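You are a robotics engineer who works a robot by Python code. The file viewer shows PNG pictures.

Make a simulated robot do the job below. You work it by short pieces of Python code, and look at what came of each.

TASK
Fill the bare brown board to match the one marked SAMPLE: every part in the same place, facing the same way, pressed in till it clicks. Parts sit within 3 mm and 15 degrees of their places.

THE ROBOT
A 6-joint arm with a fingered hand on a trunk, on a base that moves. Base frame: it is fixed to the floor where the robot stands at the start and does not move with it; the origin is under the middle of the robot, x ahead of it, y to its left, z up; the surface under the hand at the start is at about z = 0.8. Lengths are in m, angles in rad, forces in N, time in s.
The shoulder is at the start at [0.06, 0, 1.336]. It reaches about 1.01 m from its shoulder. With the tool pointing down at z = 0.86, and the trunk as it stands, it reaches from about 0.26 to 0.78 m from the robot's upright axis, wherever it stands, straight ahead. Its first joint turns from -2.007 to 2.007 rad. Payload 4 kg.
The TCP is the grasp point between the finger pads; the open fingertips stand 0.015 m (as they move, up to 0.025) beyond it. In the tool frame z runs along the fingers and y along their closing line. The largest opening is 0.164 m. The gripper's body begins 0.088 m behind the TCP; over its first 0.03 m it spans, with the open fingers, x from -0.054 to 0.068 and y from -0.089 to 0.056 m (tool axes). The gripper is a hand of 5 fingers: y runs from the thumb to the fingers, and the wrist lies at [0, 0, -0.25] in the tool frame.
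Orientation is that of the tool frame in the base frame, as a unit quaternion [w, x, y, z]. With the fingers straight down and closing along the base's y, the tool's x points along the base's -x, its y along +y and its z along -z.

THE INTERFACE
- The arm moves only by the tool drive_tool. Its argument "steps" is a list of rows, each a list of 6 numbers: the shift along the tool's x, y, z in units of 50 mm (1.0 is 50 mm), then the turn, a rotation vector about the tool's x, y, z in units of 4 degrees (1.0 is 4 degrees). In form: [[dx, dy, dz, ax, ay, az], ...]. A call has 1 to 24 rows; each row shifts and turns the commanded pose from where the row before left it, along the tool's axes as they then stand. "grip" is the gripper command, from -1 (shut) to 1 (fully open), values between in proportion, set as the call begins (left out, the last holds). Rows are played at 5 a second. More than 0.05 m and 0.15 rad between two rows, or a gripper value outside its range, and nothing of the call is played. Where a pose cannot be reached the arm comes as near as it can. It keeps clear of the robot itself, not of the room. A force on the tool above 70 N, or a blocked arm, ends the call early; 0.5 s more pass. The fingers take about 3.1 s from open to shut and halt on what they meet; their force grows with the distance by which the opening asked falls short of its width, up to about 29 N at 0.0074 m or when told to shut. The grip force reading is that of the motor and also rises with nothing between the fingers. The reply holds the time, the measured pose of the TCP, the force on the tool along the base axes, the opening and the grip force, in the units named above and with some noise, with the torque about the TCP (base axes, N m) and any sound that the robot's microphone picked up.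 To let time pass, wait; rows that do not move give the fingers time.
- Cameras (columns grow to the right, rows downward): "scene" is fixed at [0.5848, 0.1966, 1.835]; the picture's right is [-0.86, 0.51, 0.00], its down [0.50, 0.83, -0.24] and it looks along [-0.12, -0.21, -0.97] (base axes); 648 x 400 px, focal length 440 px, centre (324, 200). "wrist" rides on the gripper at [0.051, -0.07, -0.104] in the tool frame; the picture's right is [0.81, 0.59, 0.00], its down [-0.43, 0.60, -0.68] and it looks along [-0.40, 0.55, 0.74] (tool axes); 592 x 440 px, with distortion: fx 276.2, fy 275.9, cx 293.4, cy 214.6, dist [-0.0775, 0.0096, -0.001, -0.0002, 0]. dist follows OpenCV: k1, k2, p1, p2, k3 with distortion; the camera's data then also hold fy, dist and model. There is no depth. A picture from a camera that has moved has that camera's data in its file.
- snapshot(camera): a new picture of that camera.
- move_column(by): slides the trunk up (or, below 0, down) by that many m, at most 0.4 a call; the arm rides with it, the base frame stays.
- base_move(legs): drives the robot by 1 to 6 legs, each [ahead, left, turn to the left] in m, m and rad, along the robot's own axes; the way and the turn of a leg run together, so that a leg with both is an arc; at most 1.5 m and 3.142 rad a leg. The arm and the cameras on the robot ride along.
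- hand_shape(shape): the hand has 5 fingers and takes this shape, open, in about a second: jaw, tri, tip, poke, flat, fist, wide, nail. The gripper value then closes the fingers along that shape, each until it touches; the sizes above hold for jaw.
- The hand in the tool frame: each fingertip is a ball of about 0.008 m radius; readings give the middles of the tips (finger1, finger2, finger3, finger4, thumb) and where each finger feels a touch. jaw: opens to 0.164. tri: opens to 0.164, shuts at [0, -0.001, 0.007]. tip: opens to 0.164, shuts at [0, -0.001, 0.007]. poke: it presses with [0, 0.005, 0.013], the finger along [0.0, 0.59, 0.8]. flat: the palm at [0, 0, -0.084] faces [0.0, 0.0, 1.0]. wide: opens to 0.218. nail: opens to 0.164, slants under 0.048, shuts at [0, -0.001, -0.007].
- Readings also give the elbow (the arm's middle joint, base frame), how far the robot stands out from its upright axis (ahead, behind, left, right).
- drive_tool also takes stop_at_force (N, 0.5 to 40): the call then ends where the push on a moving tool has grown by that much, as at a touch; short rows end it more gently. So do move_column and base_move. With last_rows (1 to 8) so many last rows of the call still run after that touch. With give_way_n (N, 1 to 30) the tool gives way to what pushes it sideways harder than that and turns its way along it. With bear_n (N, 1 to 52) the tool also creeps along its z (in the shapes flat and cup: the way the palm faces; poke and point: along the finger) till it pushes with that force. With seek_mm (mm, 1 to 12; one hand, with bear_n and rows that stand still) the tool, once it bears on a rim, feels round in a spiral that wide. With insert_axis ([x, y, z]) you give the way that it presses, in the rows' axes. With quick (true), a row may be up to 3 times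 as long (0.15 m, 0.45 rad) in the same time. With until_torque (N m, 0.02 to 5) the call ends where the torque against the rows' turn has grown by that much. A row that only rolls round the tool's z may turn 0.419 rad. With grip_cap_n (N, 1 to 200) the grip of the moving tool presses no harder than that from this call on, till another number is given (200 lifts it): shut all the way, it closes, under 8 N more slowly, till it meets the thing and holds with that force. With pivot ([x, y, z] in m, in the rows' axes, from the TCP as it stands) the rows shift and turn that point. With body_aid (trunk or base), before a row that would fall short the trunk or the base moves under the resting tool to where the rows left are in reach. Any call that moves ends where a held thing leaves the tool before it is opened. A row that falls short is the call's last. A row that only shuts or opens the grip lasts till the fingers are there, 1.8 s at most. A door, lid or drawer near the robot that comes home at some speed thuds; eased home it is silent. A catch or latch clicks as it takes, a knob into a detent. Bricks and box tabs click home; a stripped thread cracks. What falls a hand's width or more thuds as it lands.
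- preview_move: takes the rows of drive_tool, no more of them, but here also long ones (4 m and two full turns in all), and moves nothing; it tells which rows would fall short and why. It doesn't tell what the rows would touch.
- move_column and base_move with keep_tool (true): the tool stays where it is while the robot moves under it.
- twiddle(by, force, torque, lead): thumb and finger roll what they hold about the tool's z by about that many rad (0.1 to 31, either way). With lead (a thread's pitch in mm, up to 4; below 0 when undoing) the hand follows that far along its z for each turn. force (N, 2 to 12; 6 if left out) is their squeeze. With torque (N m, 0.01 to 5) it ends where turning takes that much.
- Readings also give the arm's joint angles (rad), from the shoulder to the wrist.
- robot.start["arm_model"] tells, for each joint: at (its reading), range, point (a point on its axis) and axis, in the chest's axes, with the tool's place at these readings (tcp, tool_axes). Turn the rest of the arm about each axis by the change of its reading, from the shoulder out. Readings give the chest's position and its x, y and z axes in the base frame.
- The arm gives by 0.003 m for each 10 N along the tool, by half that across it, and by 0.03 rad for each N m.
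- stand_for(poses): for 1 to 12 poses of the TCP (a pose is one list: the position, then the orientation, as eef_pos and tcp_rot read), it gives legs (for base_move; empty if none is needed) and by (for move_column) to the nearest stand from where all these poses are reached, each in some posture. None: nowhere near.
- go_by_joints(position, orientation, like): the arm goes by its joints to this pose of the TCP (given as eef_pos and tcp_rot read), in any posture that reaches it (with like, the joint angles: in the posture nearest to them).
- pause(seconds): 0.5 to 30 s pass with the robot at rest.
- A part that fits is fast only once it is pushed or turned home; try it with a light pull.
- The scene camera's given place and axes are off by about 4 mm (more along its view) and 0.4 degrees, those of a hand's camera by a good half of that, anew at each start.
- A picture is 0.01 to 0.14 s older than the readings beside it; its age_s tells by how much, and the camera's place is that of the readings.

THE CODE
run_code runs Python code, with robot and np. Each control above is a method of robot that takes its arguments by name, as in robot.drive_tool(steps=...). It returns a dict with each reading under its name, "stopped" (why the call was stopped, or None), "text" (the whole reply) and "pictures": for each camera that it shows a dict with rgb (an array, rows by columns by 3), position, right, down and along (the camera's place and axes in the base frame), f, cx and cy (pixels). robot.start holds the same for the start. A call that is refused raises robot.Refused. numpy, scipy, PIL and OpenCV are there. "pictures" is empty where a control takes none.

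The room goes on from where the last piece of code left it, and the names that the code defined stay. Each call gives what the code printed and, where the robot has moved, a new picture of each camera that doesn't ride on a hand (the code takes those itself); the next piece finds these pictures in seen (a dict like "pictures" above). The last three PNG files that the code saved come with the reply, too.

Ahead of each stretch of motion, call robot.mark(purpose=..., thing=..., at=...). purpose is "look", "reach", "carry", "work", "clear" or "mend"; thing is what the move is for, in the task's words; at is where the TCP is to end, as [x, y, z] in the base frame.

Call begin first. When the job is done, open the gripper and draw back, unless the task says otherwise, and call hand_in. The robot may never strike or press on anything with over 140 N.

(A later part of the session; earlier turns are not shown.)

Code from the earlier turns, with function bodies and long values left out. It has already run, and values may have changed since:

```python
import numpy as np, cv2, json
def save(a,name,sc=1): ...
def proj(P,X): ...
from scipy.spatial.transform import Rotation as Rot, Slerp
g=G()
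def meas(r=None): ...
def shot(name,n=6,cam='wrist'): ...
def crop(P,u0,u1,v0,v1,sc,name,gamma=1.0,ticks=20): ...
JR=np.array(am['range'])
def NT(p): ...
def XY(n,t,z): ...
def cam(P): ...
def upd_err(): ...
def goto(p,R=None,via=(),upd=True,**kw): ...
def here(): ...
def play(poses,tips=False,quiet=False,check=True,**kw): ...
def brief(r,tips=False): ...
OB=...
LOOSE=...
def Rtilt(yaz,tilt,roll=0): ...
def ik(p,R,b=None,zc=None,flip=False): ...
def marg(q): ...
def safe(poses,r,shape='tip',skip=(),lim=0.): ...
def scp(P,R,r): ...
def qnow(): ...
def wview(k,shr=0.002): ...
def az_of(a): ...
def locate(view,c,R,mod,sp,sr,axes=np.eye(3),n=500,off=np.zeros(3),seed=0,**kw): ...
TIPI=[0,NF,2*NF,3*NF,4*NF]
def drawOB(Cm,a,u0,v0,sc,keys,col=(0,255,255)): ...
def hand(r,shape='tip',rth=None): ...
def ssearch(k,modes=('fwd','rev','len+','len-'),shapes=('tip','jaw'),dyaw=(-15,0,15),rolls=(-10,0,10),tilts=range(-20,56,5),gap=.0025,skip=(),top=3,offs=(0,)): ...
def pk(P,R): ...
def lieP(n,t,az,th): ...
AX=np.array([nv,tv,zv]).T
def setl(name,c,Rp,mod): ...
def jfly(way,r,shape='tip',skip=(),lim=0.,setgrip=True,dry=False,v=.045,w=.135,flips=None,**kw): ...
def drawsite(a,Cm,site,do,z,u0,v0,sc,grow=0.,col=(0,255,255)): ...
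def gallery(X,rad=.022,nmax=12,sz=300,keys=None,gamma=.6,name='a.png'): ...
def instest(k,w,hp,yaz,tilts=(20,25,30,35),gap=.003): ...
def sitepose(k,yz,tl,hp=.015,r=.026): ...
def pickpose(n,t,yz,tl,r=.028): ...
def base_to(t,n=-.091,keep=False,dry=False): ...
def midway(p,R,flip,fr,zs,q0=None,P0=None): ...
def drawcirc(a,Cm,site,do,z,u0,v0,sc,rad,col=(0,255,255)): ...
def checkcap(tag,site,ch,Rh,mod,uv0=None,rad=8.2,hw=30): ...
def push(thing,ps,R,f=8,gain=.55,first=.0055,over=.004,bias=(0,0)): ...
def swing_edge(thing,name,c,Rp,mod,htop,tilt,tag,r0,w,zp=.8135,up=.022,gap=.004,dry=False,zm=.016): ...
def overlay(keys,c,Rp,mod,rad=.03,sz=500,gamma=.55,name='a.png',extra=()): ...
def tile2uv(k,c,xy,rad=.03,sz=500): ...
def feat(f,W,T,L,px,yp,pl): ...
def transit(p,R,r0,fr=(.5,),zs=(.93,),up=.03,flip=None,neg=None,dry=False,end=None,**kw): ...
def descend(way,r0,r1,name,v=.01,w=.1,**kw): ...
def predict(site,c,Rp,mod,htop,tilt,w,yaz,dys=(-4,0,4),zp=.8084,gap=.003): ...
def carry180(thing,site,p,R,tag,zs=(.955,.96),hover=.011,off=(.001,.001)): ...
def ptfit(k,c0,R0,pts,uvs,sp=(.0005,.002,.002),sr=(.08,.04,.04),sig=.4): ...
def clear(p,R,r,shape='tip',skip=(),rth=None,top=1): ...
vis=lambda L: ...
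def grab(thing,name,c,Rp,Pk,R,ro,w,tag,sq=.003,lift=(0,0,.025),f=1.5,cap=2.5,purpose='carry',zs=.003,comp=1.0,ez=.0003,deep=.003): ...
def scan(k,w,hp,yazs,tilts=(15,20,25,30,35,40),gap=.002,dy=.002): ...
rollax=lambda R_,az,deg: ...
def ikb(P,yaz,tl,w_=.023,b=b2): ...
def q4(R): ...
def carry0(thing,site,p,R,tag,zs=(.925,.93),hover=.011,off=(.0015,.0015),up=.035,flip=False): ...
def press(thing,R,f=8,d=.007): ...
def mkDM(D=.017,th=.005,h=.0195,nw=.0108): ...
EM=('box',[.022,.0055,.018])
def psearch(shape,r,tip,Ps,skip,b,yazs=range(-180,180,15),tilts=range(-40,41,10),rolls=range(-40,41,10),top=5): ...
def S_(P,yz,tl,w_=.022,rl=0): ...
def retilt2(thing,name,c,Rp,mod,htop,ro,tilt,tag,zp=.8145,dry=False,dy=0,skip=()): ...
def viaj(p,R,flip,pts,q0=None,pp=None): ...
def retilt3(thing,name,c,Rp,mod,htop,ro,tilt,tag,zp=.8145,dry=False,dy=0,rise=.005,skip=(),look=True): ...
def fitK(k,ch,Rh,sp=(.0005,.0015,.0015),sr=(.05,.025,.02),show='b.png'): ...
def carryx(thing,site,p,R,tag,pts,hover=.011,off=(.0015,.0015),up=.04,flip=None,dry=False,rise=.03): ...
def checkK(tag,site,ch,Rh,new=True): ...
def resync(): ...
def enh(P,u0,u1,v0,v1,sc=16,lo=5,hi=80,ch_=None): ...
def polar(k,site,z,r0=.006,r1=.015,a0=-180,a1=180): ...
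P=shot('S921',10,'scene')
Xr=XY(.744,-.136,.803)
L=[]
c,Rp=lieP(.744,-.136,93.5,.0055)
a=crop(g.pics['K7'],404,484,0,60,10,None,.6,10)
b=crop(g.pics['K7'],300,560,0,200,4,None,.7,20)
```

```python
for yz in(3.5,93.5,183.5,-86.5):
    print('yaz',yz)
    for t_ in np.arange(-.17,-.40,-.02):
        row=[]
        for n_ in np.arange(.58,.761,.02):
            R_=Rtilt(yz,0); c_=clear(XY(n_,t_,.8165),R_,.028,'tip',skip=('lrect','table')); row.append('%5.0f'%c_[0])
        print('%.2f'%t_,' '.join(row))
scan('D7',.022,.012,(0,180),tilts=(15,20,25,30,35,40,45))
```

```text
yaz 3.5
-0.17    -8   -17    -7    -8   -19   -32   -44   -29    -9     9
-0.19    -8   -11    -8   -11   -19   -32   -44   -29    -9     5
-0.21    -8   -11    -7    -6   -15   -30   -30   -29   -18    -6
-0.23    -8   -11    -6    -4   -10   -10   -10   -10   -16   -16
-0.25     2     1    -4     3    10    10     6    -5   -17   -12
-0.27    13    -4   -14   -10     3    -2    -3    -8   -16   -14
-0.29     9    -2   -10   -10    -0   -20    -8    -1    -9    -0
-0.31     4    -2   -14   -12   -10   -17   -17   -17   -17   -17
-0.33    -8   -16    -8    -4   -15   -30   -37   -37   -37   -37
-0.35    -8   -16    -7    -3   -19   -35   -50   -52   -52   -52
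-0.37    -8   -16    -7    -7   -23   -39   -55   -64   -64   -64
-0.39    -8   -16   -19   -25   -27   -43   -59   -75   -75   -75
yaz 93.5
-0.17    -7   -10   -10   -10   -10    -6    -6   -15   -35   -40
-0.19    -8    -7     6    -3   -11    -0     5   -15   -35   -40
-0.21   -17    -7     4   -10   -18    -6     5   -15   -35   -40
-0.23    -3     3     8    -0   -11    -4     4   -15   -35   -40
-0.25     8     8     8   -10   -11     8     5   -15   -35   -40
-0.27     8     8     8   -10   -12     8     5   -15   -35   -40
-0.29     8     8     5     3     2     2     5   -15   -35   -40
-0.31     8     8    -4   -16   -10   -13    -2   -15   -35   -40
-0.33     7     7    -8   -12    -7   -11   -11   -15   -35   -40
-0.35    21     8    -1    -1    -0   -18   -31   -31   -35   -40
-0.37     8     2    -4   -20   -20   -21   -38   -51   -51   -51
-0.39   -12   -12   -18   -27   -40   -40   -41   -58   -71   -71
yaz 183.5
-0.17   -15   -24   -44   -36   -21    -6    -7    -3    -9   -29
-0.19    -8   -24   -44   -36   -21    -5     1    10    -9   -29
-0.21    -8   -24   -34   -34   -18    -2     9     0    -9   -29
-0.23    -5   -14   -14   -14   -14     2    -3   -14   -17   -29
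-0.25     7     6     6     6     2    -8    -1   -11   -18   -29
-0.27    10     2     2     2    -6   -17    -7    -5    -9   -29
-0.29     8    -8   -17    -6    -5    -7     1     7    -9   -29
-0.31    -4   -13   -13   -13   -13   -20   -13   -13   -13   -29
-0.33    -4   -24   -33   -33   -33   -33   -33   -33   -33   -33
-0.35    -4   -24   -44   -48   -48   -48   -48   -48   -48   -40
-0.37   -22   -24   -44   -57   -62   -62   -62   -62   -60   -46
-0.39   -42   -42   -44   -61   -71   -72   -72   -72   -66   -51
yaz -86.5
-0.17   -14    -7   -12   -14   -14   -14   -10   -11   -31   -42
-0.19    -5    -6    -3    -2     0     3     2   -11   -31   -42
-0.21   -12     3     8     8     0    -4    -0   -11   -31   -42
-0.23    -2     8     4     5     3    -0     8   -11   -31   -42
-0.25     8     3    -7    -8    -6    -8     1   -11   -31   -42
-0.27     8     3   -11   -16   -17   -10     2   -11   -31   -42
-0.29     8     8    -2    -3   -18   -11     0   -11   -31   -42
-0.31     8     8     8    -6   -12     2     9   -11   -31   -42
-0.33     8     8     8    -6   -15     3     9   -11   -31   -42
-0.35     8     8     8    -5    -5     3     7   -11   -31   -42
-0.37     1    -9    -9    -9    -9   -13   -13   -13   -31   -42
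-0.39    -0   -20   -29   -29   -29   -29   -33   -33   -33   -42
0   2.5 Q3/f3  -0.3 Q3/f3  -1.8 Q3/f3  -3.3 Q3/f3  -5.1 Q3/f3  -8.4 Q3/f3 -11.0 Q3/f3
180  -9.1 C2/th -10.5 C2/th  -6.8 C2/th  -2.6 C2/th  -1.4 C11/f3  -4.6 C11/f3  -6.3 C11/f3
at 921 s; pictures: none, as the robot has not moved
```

```python
for hp in(.013,.015):
    print('D7 hp',hp); scan('D7',.022,hp,(-10,-5,0,5,10,170,175,180,185,190),tilts=(10,15,20,25,30,35,40,45),gap=.0012,dy=0)
```

```text
D7 hp 0.013
-10   6.0 older/f2   6.0 older/f2   3.6 Q3/f3  -0.3 Q3/f3  -4.2 Q3/f3  -6.1 Q3/f3  -7.1 Q3/f3  -7.8 Q3/f3
-5   5.5 F17/th   4.9 Q3/f3   2.2 Q3/f3  -0.7 Q3/f3  -4.2 Q3/f3  -6.6 Q3/f3  -7.4 Q3/f3  -7.5 Q3/f3
0   5.3 F17/th   4.3 Q3/f3   1.4 Q3/f3  -0.6 Q3/f3  -2.6 Q3/f3  -4.1 Q3/f3  -7.4 Q3/f3  -9.1 Q3/f3
5   5.5 F17/th   4.5 Q3/f3   2.6 Q3/f3   0.6 Q3/f3  -1.5 Q3/f3  -4.1 Q3/f3  -7.4 Q3/f3  -9.3 Q3/f3
10   6.0 older/f2   4.1 Q3/f3   1.3 Q3/f3  -1.4 Q3/f3  -3.9 Q3/f3  -4.7 Q3/f3  -5.6 Q3/f3  -5.4 Q3/f3
170  -4.0 C2/th  -4.9 C2/th  -6.2 C2/th  -5.3 C2/th  -1.6 C2/th   1.3 C11/f3  -1.1 C11/f3  -4.4 C11/f3
175  -5.5 C2/th  -6.5 C2/th  -7.9 C2/th  -5.8 C2/th  -1.6 C2/th  -0.2 C11/f3  -3.4 C11/f3  -4.7 C11/f3
180  -6.1 C2/th  -7.1 C2/th  -8.5 C2/th  -5.8 C2/th  -1.6 C2/th  -0.4 C11/f3  -3.6 C11/f3  -5.7 C11/f3
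185  -5.5 C2/th  -6.6 C2/th  -7.9 C2/th  -5.8 C2/th  -1.6 C2/th   0.1 C11/f3  -2.1 C11/f3  -3.5 C11/f3
190  -4.1 C2/th  -5.0 C2/th  -6.3 C2/th  -5.3 C2/th  -1.6 C2/th   1.4 C11/f3  -1.7 C13/f2  -4.5 C13/f2
D7 hp 0.015
-10   7.4 F17/th   7.1 C2/f2   5.0 Q3/f3   1.6 Q3/f3  -2.2 Q3/f3  -5.9 Q3/f3  -7.1 Q3/f3  -7.8 Q3/f3
-5   6.9 F17/th   6.1 Q3/f3   3.1 Q3/f3   0.6 Q3/f3  -2.2 Q3/f3  -5.6 Q3/f3  -7.4 Q3/f3  -7.5 Q3/f3
0   6.7 F17/th   5.5 Q3/f3   2.7 Q3/f3   0.1 Q3/f3  -1.2 Q3/f3  -3.7 Q3/f3  -5.4 Q3/f3  -8.8 Q3/f3
5   6.9 F17/th   5.9 Q3/f3   3.6 Q3/f3   1.7 Q3/f3  -1.0 Q3/f3  -2.9 Q3/f3  -5.4 Q3/f3  -7.6 Q3/f3
10   7.4 F17/th   5.7 Q3/f3   2.9 Q3/f3   0.2 Q3/f3  -2.2 Q3/f3  -4.5 Q3/f3  -4.5 Q3/f3  -5.4 Q3/f3
170  -4.0 C2/th  -4.9 C2/th  -5.8 C2/th  -3.5 C2/th   0.4 C2/th   2.9 C11/f3  -0.0 C11/f3  -2.4 C11/f3
175  -5.5 C2/th  -6.5 C2/th  -7.3 C2/th  -3.8 C2/th   0.4 C2/th   1.8 C11/f3  -1.5 C11/f3  -4.6 C11/f3
180  -6.1 C2/th  -7.1 C2/th  -7.7 C2/th  -3.8 C2/th   0.4 C2/th   1.6 C11/f3  -1.6 C11/f3  -4.8 C11/f3
185  -5.5 C2/th  -6.6 C2/th  -7.3 C2/th  -3.8 C2/th   0.4 C2/th   1.1 C11/f3  -0.4 C11/f3  -3.1 C11/f3
190  -4.1 C2/th  -5.0 C2/th  -5.9 C2/th  -3.5 C2/th   0.4 C2/th   2.3 C11/f3   0.2 C13/f2  -3.4 C13/f2
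at 921 s; pictures: none, as the robot has not moved
```

```python
print(g.last['chest position'],qnow().round(2))
Ps=[XY(.744,-.136,.8135),XY(.732,-.163,.8135),XY(.72,-.19,.8135)]
b=np.array(g.last['robot x, y, heading'])
psearch('tip',.035,3,Ps,('lrect','table'),b,yazs=range(120,241,10),tilts=range(-20,21,10),rolls=range(10,41,5),top=8)
psearch('tip',.035,0,Ps,('lrect','table'),b,yazs=range(-60,61,10),tilts=range(-20,21,10),rolls=range(-40,-9,5),top=4)
for n_ in(.71,.72,.73):
  for t_ in(-.18,-.19,-.20):
    print(n_,t_,[clear(XY(n_,t_,.8165),Rtilt(yz,0),.028,'tip',skip=('lrect','table')) for yz in(170,183.5,195)])
print([ik(XY(.72,-.19,.8165),Rtilt(183.5,0),flip=f).round(2) for f in(False,True)],JR)
for tl in(-63,-66,-70,-74):
    R_=Rtilt(0,tl); P_=XY(.2176,-.353,.8088)
    print(tl,[clear(scp(P_,R_,r_),R_,r_,skip=('ldisc',),top=2) for r_ in(.029,.038)],[(round(marg(ik(scp(P_,R_,.03),R_,flip=f)),2),ik(scp(P_,R_,.03),R_,flip=f).round(2).tolist()) for f in(False,True)])
```

```text
[0.0414, -0.1037, 1.4181] [-1.15  1.22  0.    2.21 -2.53  1.01  0.12]
tip 0.035 3 (12.7, 160, 0, 25, 0.44, [(12.7, 'sample', 'f4'), (25.9, 'ltrS', 'f2'), (14.7, 'ltrS', 'th')])
tip 0.035 3 (11.4, 200, 10, 35, 0.75, [(17.8, 'ltrB', 'th'), (19.6, 'ltrB', 'th'), (11.4, 'ltrS', 'f3')])
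tip 0.035 3 (11.2, 210, 10, 40, 0.79, [(11.2, 'wall', 'f1'), (23.2, 'wall', 'f1'), (21.8, 'ltrS', 'f3')])
tip 0.035 3 (11.0, 200, 10, 40, 0.77, [(11.0, 'sample', 'f4'), (28.0, 'ltrB', 'th'), (16.1, 'ltrS', 'f3')])
tip 0.035 3 (11.0, 190, 0, 35, 0.49, [(11.0, 'sample', 'f4'), (24.5, 'ltrB', 'th'), (16.0, 'ltrS', 'f3')])
tip 0.035 3 (10.3, 170, 0, 30, 0.41, [(10.3, 'sample', 'f4'), (28.4, 'ltrS', 'f2'), (12.1, 'ltrS', 'f3')])
tip 0.035 3 (8.9, 190, 0, 30, 0.47, [(9.7, 'ltrB', 'th'), (18.3, 'ltrB', 'th'), (8.9, 'ltrS', 'f3')])
tip 0.035 3 (8.0, 160, 0, 20, 0.49, [(19.4, 'sample', 'f4'), (17.3, 'ltrS', 'f2'), (8.0, 'ltrS', 'th')])
tip 0.035 0 (7.0, 0, -20, -25, 0.58, [(7.0, 'sample', 'body'), (12.4, 'ltrB', 'f2'), (12.9, 'card', 'f4')])
tip 0.035 0 (5.4, 10, -20, -30, 0.59, [(5.4, 'wall', 'f2'), (17.4, 'wall', 'f2'), (18.2, 'card', 'f4')])
tip 0.035 0 (5.1, 0, -20, -20, 0.57, [(9.5, 'ltrB', 'th'), (5.1, 'ltrB', 'f2'), (5.3, 'card', 'f4')])
tip 0.035 0 (4.7, -10, -20, -20, 0.59, [(4.7, 'sample', 'body'), (4.9, 'ltrB', 'f2'), (13.1, 'card', 'f4')])
0.71 -0.18 [(1.1, 'sample', 'body'), (-2.1, 'sample', 'f4'), (-7.0, 'sample', 'f4')]
0.71 -0.19 [(9.2, 'sample', 'body'), (3.7, 'sample', 'f4'), (-0.3, 'sample', 'f4')]
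0.71 -0.2 [(3.5, 'ltrB', 'th'), (9.2, 'sample', 'f4'), (5.2, 'sample', 'f4')]
0.72 -0.18 [(-1.4, 'sample', 'body'), (2.8, 'sample', 'body'), (-2.6, 'sample', 'f4')]
0.72 -0.19 [(7.4, 'ltrB', 'th'), (9.5, 'sample', 'f4'), (2.1, 'wall', 'body')]
0.72 -0.2 [(-0.8, 'ltrB', 'th'), (9.5, 'ltrB', 'th'), (2.1, 'wall', 'body')]
0.73 -0.18 [(1.8, 'sample', 'body'), (0.7, 'wall', 'body'), (-7.9, 'wall', 'body')]
0.73 -0.19 [(7.7, 'ltrB', 'th'), (0.7, 'wall', 'body'), (-7.9, 'wall', 'body')]
0.73 -0.2 [(-1.4, 'ltrB', 'th'), (0.7, 'wall', 'body'), (-7.9, 'wall', 'body')]
[array([-0.22,  1.74,  0.  ,  0.59,  0.  ,  0.8 ,  2.99]), array([-0.22,  1.74,  0.  ,  0.59,  0.  , -0.8 , -0.15])] [[-1.9548  1.9548]
 [-0.3142  2.7053]
 [ 0.      0.    ]
 [ 0.0349  2.5656]
 [-2.8623  2.8623]
 [-1.4137  1.4137]
 [-3.002   3.002 ]]
-63 [[(1.8, 'table', 'f2'), (32.4, 'plate', 'f2')], [(1.8, 'table', 'f2'), (32.4, 'plate', 'f2')]] [(np.float64(0.23), [1.63, 1.81, 0.0, 1.67, 1.38, 1.01, 2.77]), (np.float64(0.33), [1.63, 1.81, 0.0, 1.67, -1.76, -1.01, -0.37])]
-66 [[(1.8, 'table', 'f2'), (32.4, 'plate', 'f2')], [(1.8, 'table', 'f2'), (32.4, 'plate', 'f2')]] [(np.float64(0.2), [1.65, 1.84, 0.0, 1.62, 1.34, 1.05, 2.8]), (np.float64(0.31), [1.65, 1.84, 0.0, 1.62, -1.81, -1.05, -0.34])]
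-70 [[(1.8, 'table', 'f2'), (32.4, 'plate', 'f2')], [(1.8, 'table', 'f2'), (32.4, 'plate', 'f2')]] [(np.float64(0.16), [1.67, 1.89, 0.0, 1.55, 1.28, 1.12, 2.84]), (np.float64(0.29), [1.67, 1.89, 0.0, 1.55, -1.86, -1.12, -0.3])]
-74 [[(1.8, 'table', 'f2'), (32.4, 'plate', 'f2')], [(1.8, 'table', 'f2'), (32.4, 'plate', 'f2')]] [(np.float64(0.13), [1.68, 1.94, 0.0, 1.48, 1.23, 1.19, 2.87]), (np.float64(0.22), [1.68, 1.94, 0.0, 1.48, -1.91, -1.19, -0.27])]
at 921 s; pictures: none, as the robot has not moved
```

```python
Hs,nm=hand(.035,'tip'); T4=Hs[TIPI[3],:3].copy(); print(T4, g.last['fingertips'][3]); T4=np.array([-.1127,-.037,-.0108])
Ps=[XY(.744,-.136,.8135),XY(.732,-.165,.8135),XY(.72,-.195,.8135)]
for yz,tl,rl in[(200,10,35),(195,5,35),(190,5,35),(195,10,35),(190,10,35),(195,5,38),(185,5,35),(185,10,35)]:
    R_=Rtilt(yz,tl,rl); print((yz,tl,rl),[clear(P_-R_@T4,R_,.035,skip=('lrect','table')) for P_ in Ps],[clear(Ps[0]+[0,0,dz]-R_@T4,R_,.035,skip=('lrect','table')) for dz in(.02,.05,.08,.11)],NT(Ps[0]-R_@T4).round(3),ik(Ps[0]-R_@T4,R_,flip=True).round(2))
```

```text
[-0.1132 -0.0368 -0.0108] [-0.1126, -0.0369, -0.0108]
(200, 10, 35) [(17.5, 'ltrB', 'th'), (19.7, 'ltrB', 'th'), (11.0, 'ltrS', 'f3')] [(12.5, 'sample', 'f4'), (5.4, 'sample', 'f4'), (10.7, 'sample', 'f4'), (22.1, 'sample', 'f4')] [ 0.734 -0.244  0.862] [-0.33  1.53  0.    1.1   1.8  -0.53  0.92]
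(195, 5, 35) [(13.6, 'sample', 'f4'), (22.3, 'ltrB', 'th'), (12.5, 'ltrS', 'f3')] [(8.7, 'sample', 'f4'), (5.9, 'sample', 'f4'), (12.3, 'sample', 'f4'), (22.2, 'sample', 'f4')] [ 0.729 -0.242  0.866] [-0.35  1.56  0.    0.99  2.06 -0.66  0.71]
(190, 5, 35) [(11.2, 'sample', 'f4'), (20.8, 'ltrS', 'f3'), (9.2, 'ltrS', 'f3')] [(6.3, 'sample', 'f4'), (5.4, 'sample', 'f4'), (12.5, 'sample', 'f4'), (22.2, 'sample', 'f4')] [ 0.72  -0.24   0.866] [-0.36  1.57  0.    0.97  2.12 -0.72  0.73]
(195, 10, 35) [(15.2, 'sample', 'f4'), (18.7, 'ltrS', 'f3'), (6.0, 'ltrS', 'f3')] [(10.3, 'sample', 'f4'), (3.8, 'sample', 'f4'), (10.6, 'sample', 'f4'), (22.2, 'sample', 'f4')] [ 0.725 -0.243  0.862] [-0.34  1.53  0.    1.09  1.88 -0.58  0.94]
(190, 10, 35) [(12.1, 'sample', 'f4'), (15.9, 'ltrS', 'f3'), (2.9, 'ltrS', 'f3')] [(7.4, 'sample', 'f4'), (2.6, 'sample', 'f4'), (10.7, 'sample', 'f4'), (22.2, 'sample', 'f4')] [ 0.716 -0.241  0.862] [-0.36  1.53  0.    1.08  1.95 -0.63  0.95]
(195, 5, 38) [(9.5, 'sample', 'f4'), (26.8, 'ltrS', 'f3'), (15.9, 'ltrS', 'f3')] [(4.7, 'sample', 'f4'), (4.3, 'sample', 'f4'), (11.8, 'sample', 'f4'), (22.1, 'sample', 'f4')] [ 0.728 -0.239  0.871] [-0.37  1.56  0.    1.    2.   -0.71  0.77]
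(185, 5, 35) [(8.8, 'sample', 'f4'), (21.2, 'ltrS', 'f3'), (8.9, 'ltrS', 'f3')] [(4.0, 'sample', 'f4'), (5.3, 'sample', 'f4'), (12.9, 'sample', 'f4'), (22.2, 'sample', 'f4')] [ 0.711 -0.238  0.866] [-0.37  1.58  0.    0.95  2.18 -0.77  0.76]
(185, 10, 35) [(9.1, 'sample', 'f4'), (17.2, 'ltrS', 'f3'), (2.8, 'ltrS', 'f3')] [(4.5, 'sample', 'f4'), (1.9, 'sample', 'f4'), (10.9, 'sample', 'f4'), (22.2, 'sample', 'f4')] [ 0.707 -0.238  0.862] [-0.37  1.54  0.    1.06  2.02 -0.69  0.97]
at 921 s; pictures: none, as the robot has not moved
```

```python
thing='rectifier D7'
Rd=Rtilt(198,7,36)
def p4(P,R=None): R=Rd if R is None else R; return np.array(P)-R@T4
pA=p4(XY(.70,-.185,.925)); print(NT(pA),clear(pA,Rd,.09,top=2),clear(pA,Rd,.035,top=2))
way2=[(p4(XY(.742,-.172,.865)),Rd),(p4(XY(.744,-.150,.835)),Rd),(p4(XY(.744,-.139,.826)),Rd)]
for p_,R_ in way2: print(clear(p_,R_,.035,top=2),clear(p_,R_,.06,top=1))
resync()
way=[(here()+XY(0,-.01,.04),g.R),(XY(.55,-.12,1.005),midway(g.R,Rd,.6) if False else Rot.from_rotvec(Rot.from_matrix(Rd@g.R.T).as_rotvec()*.55).as_matrix()@g.R),(pA,Rd)]
ps_=jfly(way,.034,flips=[True]*3,dry=True,setgrip=False); print(g.Qr.round(2)[::3])
```

```text
[ 0.6885 -0.2913  0.9776] [(44.6, 'card', 'f1'), (44.6, 'wall', 'th')] [(44.6, 'card', 'f1'), (49.8, 'sample', 'f4')]
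[(29.0, 'wall', 'body'), (37.8, 'sample', 'f4')] (29.0, 'wall', 'body')
[(19.6, 'lrect', 'f4'), (21.5, 'sample', 'f4')] (19.6, 'lrect', 'f4')
[(10.2, 'lrect', 'f4'), (13.7, 'sample', 'f4')] (10.2, 'lrect', 'f4')
clearance 37.1 ('bC2', 'f3') 0 / 53
every row is in reach
fingertips at the last pose, as now bent (base frame): [[0.49, -0.024, 0.972], [0.599, 0.011, 0.978], [0.636, 0.0, 0.989], [0.7, -0.088, 1.027], [0.6, -0.054, 0.983]] 53
[[-1.14  1.15  0.    2.26 -2.54  0.99  0.12]
 [-0.84  0.97  0.    2.29 -2.45  0.77 -0.35]
 [-0.55  0.89  0.    2.16 -2.26  0.52 -0.77]
 [-0.48  0.89  0.    2.08 -1.99  0.43 -0.7 ]
 [-0.43  0.89  0.    2.03 -1.75  0.37 -0.6 ]
 [-0.37  0.89  0.    1.99 -1.51  0.3  -0.5 ]
 [-0.31  0.89  0.    1.96 -1.27  0.24 -0.39]
 [-0.25  0.9   0.    1.94 -1.03  0.18 -0.29]
 [-0.2   0.91  0.    1.93 -0.78  0.11 -0.18]
 [-0.17  0.92  0.    1.93 -0.53  0.05 -0.06]
 [-0.15  0.93  0.    1.94 -0.26 -0.02  0.05]
 [-0.15  0.95  0.    1.94  0.02 -0.1   0.18]
 [-0.17  0.97  0.    1.92  0.31 -0.17  0.3 ]
 [-0.19  1.    0.    1.89  0.6  -0.25  0.44]
 [-0.23  1.03  0.    1.83  0.9  -0.33  0.57]
 [-0.25  1.08  0.    1.74  1.19 -0.4   0.69]
 [-0.27  1.12  0.    1.63  1.47 -0.48  0.82]
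 [-0.26  1.16  0.    1.52  1.72 -0.54  0.93]]
at 921 s; pictures: scene
```

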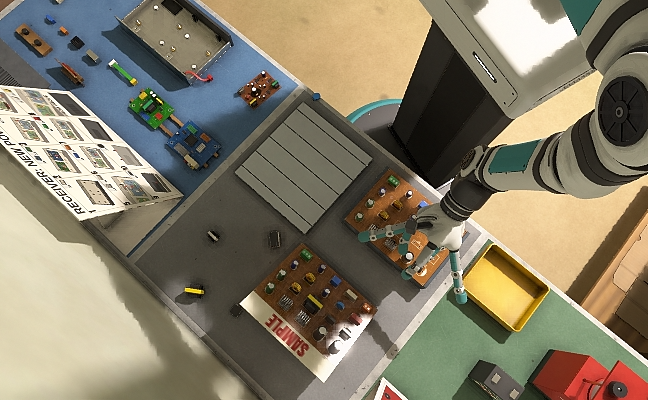

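```python
ns=np.arange(.66,.721,.01)
for yz in(80,93.5,105):
    print('yaz',yz,'      ',' '.join('%11.2f'%x for x in ns))
    for t_ in np.arange(-.18,-.281,-.01):
        row=[]
        for n_ in ns:
            c_=clear(XY(n_,t_,.8165),Rtilt(yz,0),.027,'tip',skip=('lrect','table')); row.append('%3.0f %4s/%-2s'%(c_[0],c_[1][-4:],c_[2][:2]))
        print('%.2f'%t_,'         ',' '.join(row))
```

```text
yaz 80               0.66        0.67        0.68        0.69        0.70        0.71        0.72
-0.18           -18 ltrB/f4 -18 ltrB/f4 -11 ltrB/f4  -4 ltrB/f4  -2 and2/f2  -2 and2/f2  -5 wall/f4
-0.19           -15 ltrB/f4 -18 ltrB/f4 -16 ltrB/f4  -8 ltrB/f4  -3 ltrB/f4   4 ltrB/f4  -5 wall/f4
-0.20           -10 ltrB/f4 -14 ltrB/f4 -11 ltrB/f4  -6 ltrB/f4  -1 ltrB/f4   3 ltrB/f4  -5 wall/f4
-0.21            -5 ltrB/f4  -8 ltrB/f4  -4 ltrB/f4  -2 ltrB/f4   2 ltrB/f4   5 wall/f4  -5 wall/f4
-0.22             3 ltrB/f4  -1 ltrB/f4   1 ltrB/f4   4 ltrB/f4   7 ltrB/f4   5 wall/f4  -5 wall/f4
-0.23            -1 ltrS/th   0 ltrS/th   1 ltrS/th   8 ltrS/th  15 wall/f4   5 wall/f4  -5 wall/f4
-0.24            -8 ltrS/th  -7 ltrS/th  -2 ltrS/th   8 ltrS/th  15 wall/f4   5 wall/f4  -5 wall/f4
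-0.25           -12 ltrS/th -10 ltrS/th  -2 ltrS/th   8 ltrS/th  10 ltrB/f3   3 ltrB/f3  -5 wall/f4
-0.26           -18 ltrS/th -10 ltrS/th  -2 ltrS/th   8 ltrS/th   4 ltrB/f3  -3 ltrB/f3  -9 ltrB/f3
-0.27           -18 ltrS/th  -9 ltrS/th   0 ltrS/th  10 ltrS/th   6 ltrB/f3  -1 ltrB/f3  -7 ltrB/f3
-0.28            -8 ltrS/th  -8 ltrS/th   1 ltrS/th  11 ltrS/th  10 ltrB/f3   3 ltrB/f3  -5 wall/f4
yaz 93.5               0.66        0.67        0.68        0.69        0.70        0.71        0.72
-0.18            -3 ltrB/f4  -2 mple/f2   0 mple/f2   0 mple/f2   2 mple/f2  -5 wall/f4 -15 wall/f4
-0.19           -11 ltrB/f4  -4 ltrB/f4  -0 ltrB/f4   6 ltrB/f4   5 wall/f4  -5 wall/f4 -15 wall/f4
-0.20           -16 ltrB/f4  -9 ltrB/f4  -4 ltrB/f4   3 ltrB/f4   5 wall/f4  -5 wall/f4 -15 wall/f4
-0.21           -18 ltrB/f4 -12 ltrB/f4  -6 ltrB/f4  -2 ltrB/f4   5 ltrB/f4  -5 wall/f4 -15 wall/f4
-0.22           -18 ltrB/f4 -14 ltrB/f4 -11 ltrB/f4  -4 ltrB/f4   3 ltrB/f4  -5 wall/f4 -15 wall/f4
-0.23           -11 ltrB/f4  -7 ltrB/f4  -4 ltrB/f4  -2 ltrB/f4   4 ltrB/f4  -5 wall/f4 -15 wall/f4
-0.24            -8 ltrS/th  -3 ltrB/f4   2 ltrB/f4   5 ltrB/f4   5 wall/f4  -5 wall/f4 -15 wall/f4
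-0.25           -11 ltrS/th  -2 ltrS/th   8 ltrB/f4  12 ltrB/f4   5 wall/f4  -5 wall/f4 -15 wall/f4
-0.26           -12 ltrS/th  -2 ltrS/th   8 ltrS/th  15 wall/f4   5 wall/f4  -5 wall/f4 -15 wall/f4
-0.27           -12 ltrS/th  -2 ltrS/th   8 ltrS/th  15 wall/f4   5 wall/f4  -5 wall/f4 -15 wall/f4
-0.28            -8 ltrS/th  -2 ltrS/th   8 ltrS/th  13 ltrS/f2   5 wall/f4  -5 wall/f4 -15 wall/f4
yaz 105               0.66        0.67        0.68        0.69        0.70        0.71        0.72
-0.18            -5 mple/f3  -4 and2/f3  -3 and2/f3  -1 mple/f3   1 mple/bo  -9 wall/f4 -19 wall/f4
-0.19             5 mple/f3   6 mple/f3   6 and2/f3   8 mple/f3   1 wall/f4  -9 wall/f4 -19 wall/f4
-0.20             1 ltrB/f4   2 ltrB/f4   6 ltrB/f4  11 wall/f4   1 wall/f4  -9 wall/f4 -19 wall/f4
-0.21            -8 ltrB/f4  -4 ltrB/f4   3 ltrB/f4   8 ltrB/f4   1 wall/f4  -9 wall/f4 -19 wall/f4
-0.22           -11 ltrB/f4  -5 ltrB/f4  -1 ltrB/f4   5 ltrB/f4   1 wall/f4  -9 wall/f4 -19 wall/f4
-0.23           -16 ltrB/f4 -10 ltrB/f4  -4 ltrB/f4   2 ltrB/f4   1 wall/f4  -9 wall/f4 -19 wall/f4
-0.24           -18 ltrB/f4 -12 ltrB/f4  -6 ltrB/f4  -2 ltrB/f4   1 wall/f4  -9 wall/f4 -19 wall/f4
-0.25           -12 ltrB/f4  -8 ltrB/f4  -4 ltrB/f4  -1 ltrB/f4   1 wall/f4  -9 wall/f4 -19 wall/f4
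-0.26            -7 ltrS/th  -3 ltrB/f4   2 ltrB/f4   5 ltrB/f4   1 wall/f4  -9 wall/f4 -19 wall/f4
-0.27            -7 ltrS/th   3 ltrS/th   8 ltrB/f4  11 wall/f4   1 wall/f4  -9 wall/f4 -19 wall/f4
-0.28            -7 ltrS/th   3 ltrS/th   7 ltrS/f2   8 ltrS/f2   1 wall/f4  -9 wall/f4 -19 wall/f4
at 921 s; pictures: none, as the robot has not moved
```

```python
D0=XY(.744,-.136,.8135); D1=XY(.692,-.197,.8135)
for y0,y1,tl,rl in[(195,205,7,36),(198,208,7,38),(198,208,3,38),(200,210,5,40),(150,160,0,22),(155,165,0,27)]:
    o=[]
    for s in(0,.25,.5,.75,1):
        R_=Rtilt(y0+(y1-y0)*s,tl,rl); P_=D0+(D1-D0)*s+XY(.008,-.008,0)*np.sin(np.pi*s); o.append(clear(p4(P_,R_),R_,.035,skip=('lrect','table')))
    print((y0,y1,tl,rl),o,ik(p4(D0,Rtilt(y0,tl,rl)),Rtilt(y0,tl,rl)).round(2),ik(p4(P_,R_),R_).round(2))
```

```text
(195, 205, 7, 36) [(12.8, 'sample', 'f4'), (20.2, 'ltrB', 'th'), (21.0, 'ltrS', 'f3'), (13.3, 'ltrS', 'f3'), (8.0, 'ltrS', 'f3')] [-0.36  1.55  0.    1.04 -1.17  0.64 -2.32] [-0.22  1.45  0.    1.3   1.48 -0.48  1.07]
(198, 208, 7, 38) [(11.6, 'sample', 'f4'), (23.2, 'ltrB', 'th'), (25.3, 'ltrS', 'f3'), (18.0, 'ltrS', 'f3'), (11.6, 'ltrS', 'f3')] [-0.36  1.54  0.    1.05 -1.25  0.64 -2.29] [-0.23  1.44  0.    1.32  1.37 -0.49  1.14]
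(198, 208, 3, 38) [(10.3, 'sample', 'f4'), (21.7, 'wall', 'body'), (25.2, 'ltrB', 'th'), (23.7, 'ltrS', 'f3'), (16.8, 'ltrS', 'f3')] [-0.37  1.57  0.    0.96 -1.12  0.71 -2.46] [-0.25  1.45  0.    1.26  1.56 -0.52  0.93]
(200, 210, 5, 40) [(9.2, 'sample', 'f4'), (26.9, 'ltrB', 'th'), (27.9, 'ltrB', 'th'), (24.0, 'ltrS', 'f3'), (17.8, 'ltrS', 'f3')] [-0.38  1.55  0.    1.02 -1.25  0.68 -2.34] [-0.25  1.45  0.    1.31  1.38 -0.53  1.09]
(150, 160, 0, 22) [(4.2, 'sample', 'f3'), (24.3, 'ltrS', 'th'), (8.8, 'ltrS', 'th'), (2.4, 'ltrS', 'th'), (2.2, 'ltrS', 'th')] [-0.31  1.62  0.    0.82 -0.41  0.94 -2.33] [-0.2   1.49  0.    1.12 -0.59  0.71 -2.42]
(155, 165, 0, 27) [(7.8, 'sample', 'f3'), (27.8, 'sample', 'f4'), (22.0, 'ltrS', 'th'), (14.9, 'ltrS', 'th'), (11.8, 'ltrS', 'th')] [-0.34  1.66  0.    0.74 -0.5   1.02 -2.36] [-0.23  1.5   0.    1.1  -0.7   0.76 -2.39]
at 921 s; pictures: none, as the robot has not moved
```

```python
Rd=Rtilt(198,4,38); pA=p4(XY(.715,-.185,.915)); print(NT(pA),clear(pA,Rd,.09,top=2))
way,fl=viaj(pA,Rd,False,[(.12,XY(.41,.06,.965)),(.55,XY(.56,-.13,.99))])
way=way+[(pA,Rd)]; fl=fl+[False]
robot.mark(purpose='reach',thing=thing,at=list(p4(D0)))
r=jfly(way,.034,flips=fl,setgrip=False,lim=10); print(g.Qr.round(2)[::4]); print(r['joint angles'])
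if not r['stopped']:
    r=robot.hand_shape(shape='nail'); g.last=r; brief(r,True)
    P=shot('R0',6); a=crop(P,0,592,0,440,1.6,None,.7,40); drawOB(cam('R0'),a,0,0,1.6,['lrect','ltrB','ltrS','lbk1']); save(a,'a.png')
```

```text
[ 0.7054 -0.2885  0.9731] [(27.6, 'wall', 'th'), (47.0, 'sample', 'f4')]
clearance 10.7 ('sQ4', 'f4') 9 / 14
t 924.8 ntz [ 0.7062 -0.2887  0.9731] err [ 0.8  0.1 -0. ] deg [ 0.  -0.   0.2] F [0.9, 0.6, 0.6] w 0.0531 gf 0.0 stop 
[[-1.16  1.17  0.    2.24 -2.5   0.99  0.05]
 [-0.95  1.03  0.    2.21 -2.13  0.88 -0.66]
 [-0.6   1.06  0.    1.89 -1.74  0.76 -1.44]
 [-0.31  1.21  0.    1.44 -1.32  0.64 -2.26]]
[-0.284, 1.218, 0.0, 1.405, -1.286, 0.625, -2.332]
t 925.7 ntz [ 0.7066 -0.2901  0.9724] err [ 0.9 -1.2 -0.7] deg [ 0.  -0.   0.2] F [-0.9, 0.7, 0.3] w 0.1568 gf 0.0 stop 
    tips [[0.1128, -0.0376, -0.011], [0.0525, 0.0706, 0.0067], [-0.0522, 0.0715, 0.0075], [-0.1126, -0.0369, -0.0108], [0.0004, -0.0892, 0.0066]] q [-0.284, 1.22, 0.0, 1.403, -1.286, 0.625, -2.33]
at 926 s; pictures: scene, a.png
```

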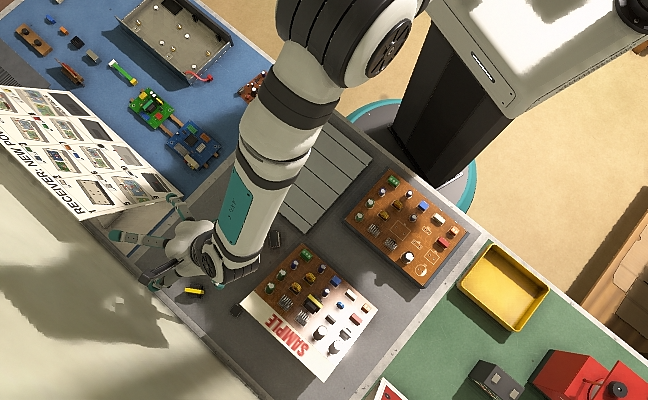

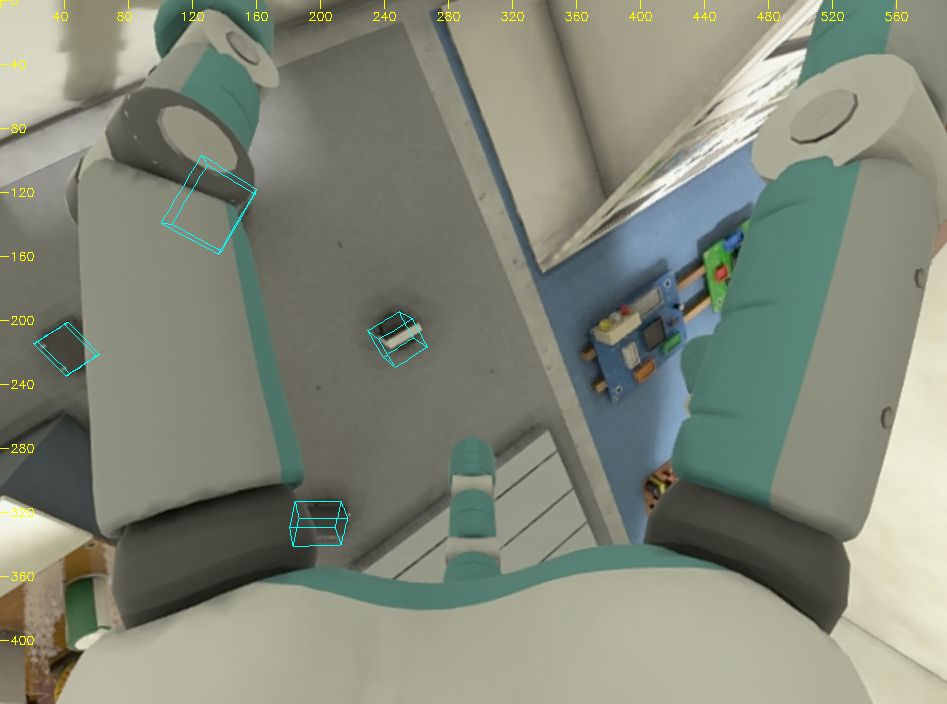

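```python
upd_err()
way2=[(p4(XY(.742,-.172,.868)),Rd),(p4(XY(.745,-.152,.838)),Rd),(p4(XY(.744,-.139,.826)),Rd)]
r=descend(way2,.089,.035,'rect',v=.011,lim=5)
print(r['fingertips'])
P=shot('R1',8); a=crop(P,0,300,120,400,3.4,None,.7,20); drawOB(cam('R1'),a,0,120,3.4,['lrect','ltrB','ltrS','lbk1']); save(a,'a.png')
```

```text
clearance 10.3 ('sample', 'f4') 11 / 12
t 928.6 ntz [ 0.7361 -0.2411  0.8849] err [1.3 1.9 0.8] deg [ 0.  -0.   0.2] F [-0.3, 0.8, 0.7] w 0.0541 gf 0.0 stop 
[[0.1123, -0.0373, -0.01], [0.0197, 0.0279, -0.0037], [-0.0207, 0.028, -0.0044], [-0.1105, -0.0354, -0.0082], [0.0004, -0.0351, -0.0036]]
at 929 s; pictures: scene, a.png
```

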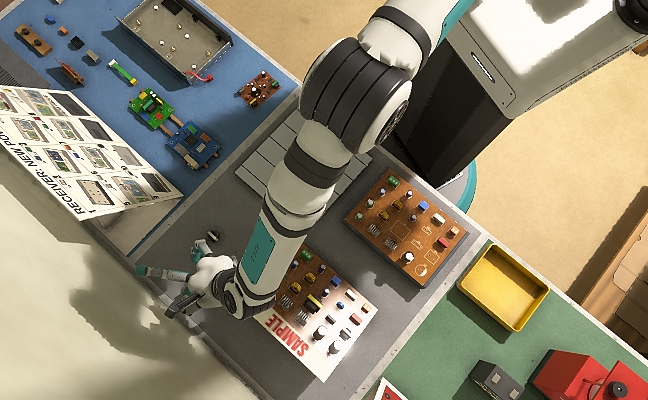

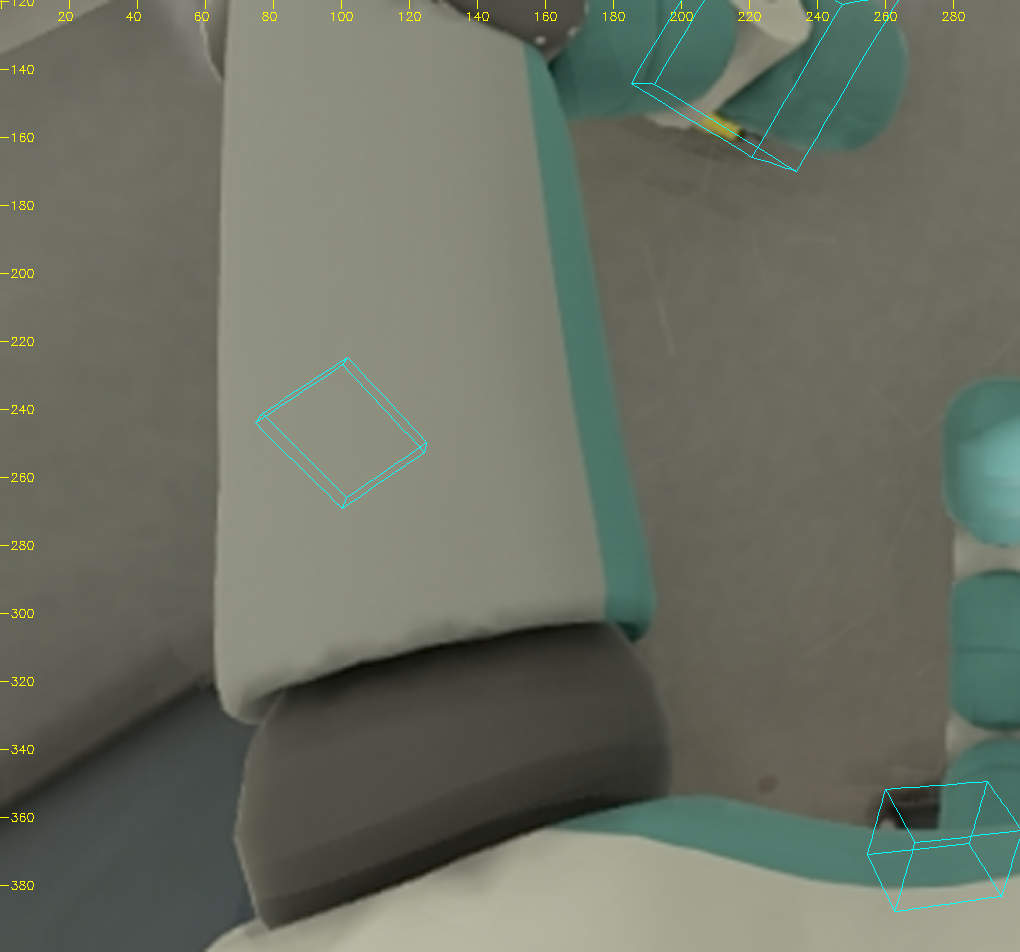

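```python
r=robot.pause(seconds=.5); g.last=r; brief(r,True)
p_,R_=meas(); print('f4',NT(p_+R_@np.array(r['fingertips'][3])))
c,Rp=lieP(.744,-.136,93.5,.0055)
c1,R1=locate(wview('R0'),c,Rp,EM,(.002,.002,.0004),(.005,.005,.05),axes=AX,show='b.png'); print(NT(c1),az_of(-R1[:,2]))
P=shot('S929',8,'scene'); save(crop(P,150,300,215,345,6,None,.6,20),'a.png')
```

```text
t 929.1 ntz [ 0.736  -0.241   0.8849] err [-0.1  0.   0. ] deg [ 0.  -0.   0.2] F [-0.5, 0.4, 0.3] w 0.0535 gf 0.1 stop 
    mean force: [-0.38, -0.1, 0.17]
    tips [[0.1096, -0.0357, -0.0082], [0.0197, 0.0279, -0.0037], [-0.0204, 0.0279, -0.0037], [-0.1105, -0.0354, -0.0082], [0.0004, -0.0351, -0.0036]] q [-0.365, 1.513, 0.0, 1.045, -1.161, 0.684, -2.403]
f4 [ 0.7449 -0.1411  0.826 ]
coarse [ 1.4 -1.   0.1] [ 0.2  0.1 -0.2] 16.7
fit d [-0.4  0.3  0.1] rot [-0.   0.  -1.1] sd [0.2 0.2 0.4] [0.3 0.3 1.4] n 29 rms 0.67 dims [22.   5.5 18. ]
[ 0.745  -0.1367  0.8029] 92.2151576861663
at 929 s; pictures: scene, b.png, a.png
```

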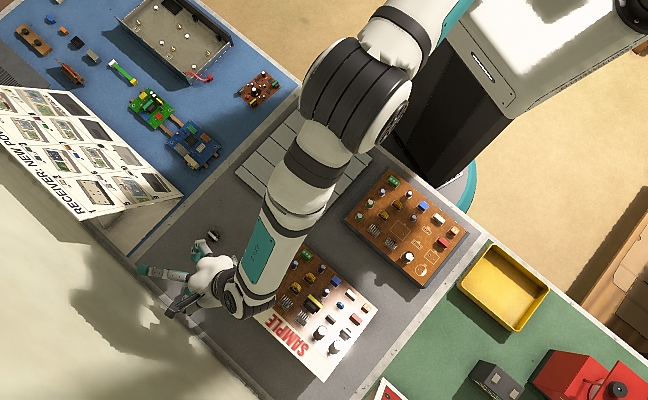

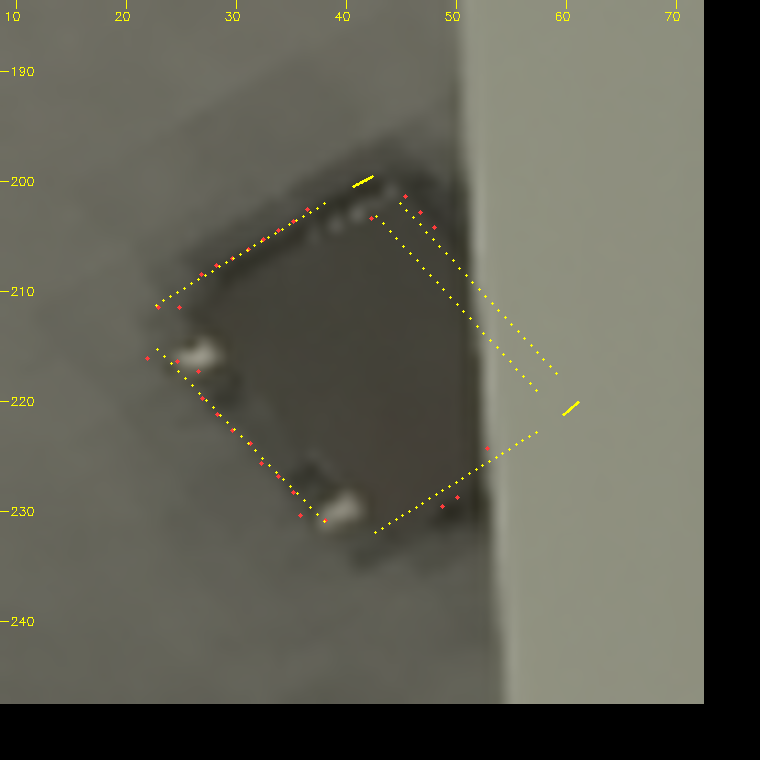

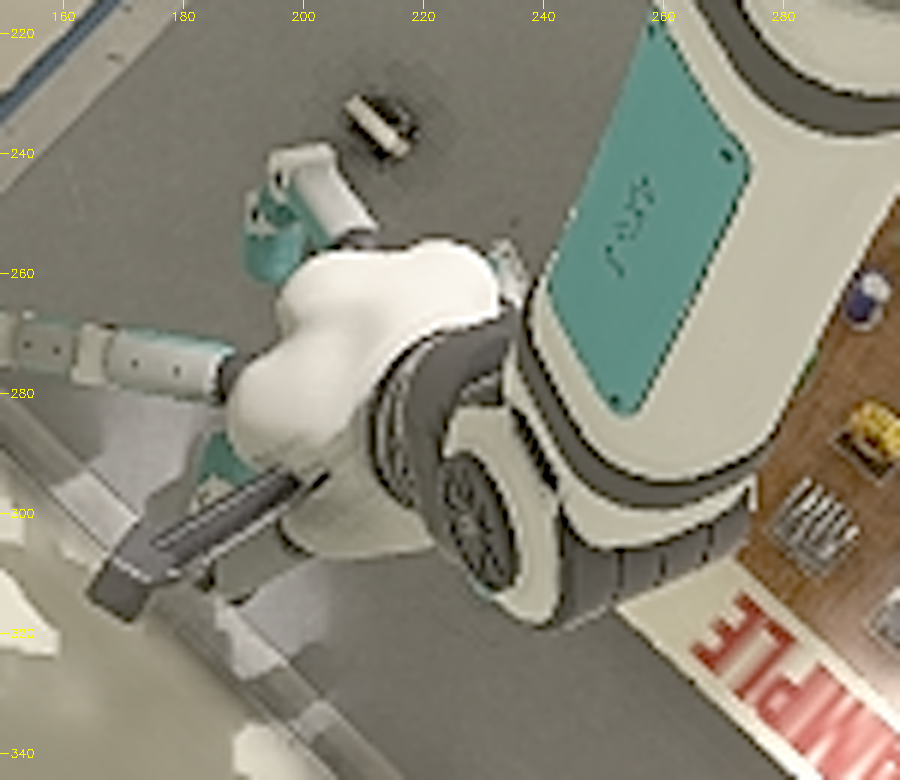

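```python
T4=np.array([-.1105,-.0354,-.0082]); upd_err()
D0=XY(.7445,-.137,.8135)
def f4pos(r=None):
    r=r or g.last; p_,R_=meas(r); return p_+R_@np.array(r['fingertips'][3])
r=goto(p4(D0+[0,0,.006]),Rd,v=.004,hold=1); print(NT(f4pos()))
r=goto(p4(D0-[0,0,.005]),Rd,v=.002,stop_at_force=2,upd=False); g.R=Rd; print(NT(f4pos()),r['fingertips'][3])
```

```text
t 930.4 ntz [ 0.7348 -0.2374  0.8778] err [-0.3 -0.7 -0.6] deg [ 0.  -0.   0.2] F [0.2, -0.2, 0.9] w 0.0535 gf 0.0 stop 
[ 0.7436 -0.1375  0.8189]
t 932.3 ntz [ 0.7358 -0.238   0.8725] err [ 1.1 -0.3 -5.3] deg [ 0.2 -0.   0. ] F [-0.1, -0.7, 0.5] w 0.0535 gf 0.1 stop stopped in row 7: the force on the tool changed by as much a
    touch: [-, -, -, [-0.117, -0.0343, -0.0049], -]
[ 0.746  -0.1369  0.8141] [-0.111, -0.0366, -0.0087]
at 932 s; pictures: scene
```

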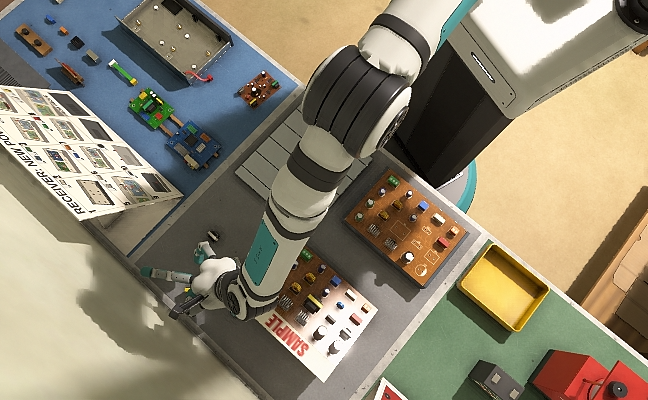

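```python
z=(here()+g.R@T4)[2]; A=here()+g.R@T4; B=XY(.6925,-.197,z)
ps_=[(g.p-[0,0,.0008],g.R)]*2
N=13
for i in range(1,N+1):
    s=i/N; s=.5*(1-np.cos(np.pi*s))*.5+.5*s; R_=Rtilt(198+10*s,4,38); P_=A+(B-A)*s+XY(.006,-.006,0)*np.sin(np.pi*s)-[0,0,.0008]; ps_.append((P_-R_@T4,R_))
safe(ps_,.035,'tip',('lrect','table'),3)
dn=(ps_[7][1].T@np.array([0,0,-1.])).round(4).tolist(); print(dn)
robot.mark(purpose='carry',thing=thing,at=list(ps_[-1][0]))
r=play(ps_,bear_n=2.5,insert_axis=dn); print(NT(f4pos()),r['fingertips'][3]); print(r['text'][-400:])
```

```text
clearance 9.6 ('sample', 'f4') 0 / 15
[-0.6142, 0.0698, 0.7861]
t 935.8 ntz [ 0.6997 -0.295   0.8677] err [-1.6  1.5 -4. ] deg [ 0.5  0.1 -0.2] F [0.2, 1.0, 1.9] w 0.0535 gf 0.0 stop 
    touch: [-, -, -, [-0.1218, -0.0376, -0.012], -]
[ 0.6896 -0.1826  0.812 ] [-0.1184, -0.0391, -0.0169]
angles: [-0.246, 1.447, 0.0, 1.29, -1.634, 0.51, -2.138]
elbow: [0.4467, -0.0216, 1.4209]
joints allow a turn about the tool's z of: [5.061, -0.873]
trunk travel left (down, up): [-0.946, 0.044]
robot x, y, heading: [0.0425, -0.1054, -0.003]
stands out: [0.808, 0.324, 0.308, 0.308]
chest position: [0.0439, -0.1065, 1.4182]
chest axes: [[1.0, 0.0, -0.002], [0.0, 1.0, -0.0013], [0.002, 0.0013, 1.0]]
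at 936 s; pictures: scene
```

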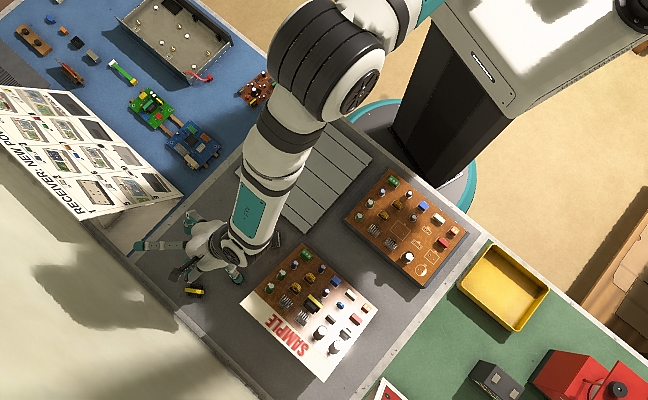

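```python
P=shot('S936',10,'scene'); a=crop(P,200,280,250,330,11,None,.6,10); save(a,'a.png')
P=shot('R2',8); a=crop(P,0,592,0,440,1.6,None,.7,40); c,Rp=lieP(.6896,-.1826,100,.0055); setl('rect',c,Rp,EM); drawOB(cam('R2'),a,0,0,1.6,['lrect','ltrB','ltrS','lbk1']); save(a,'b.png')
```

```text
at 936 s; pictures: a.png, b.png
```

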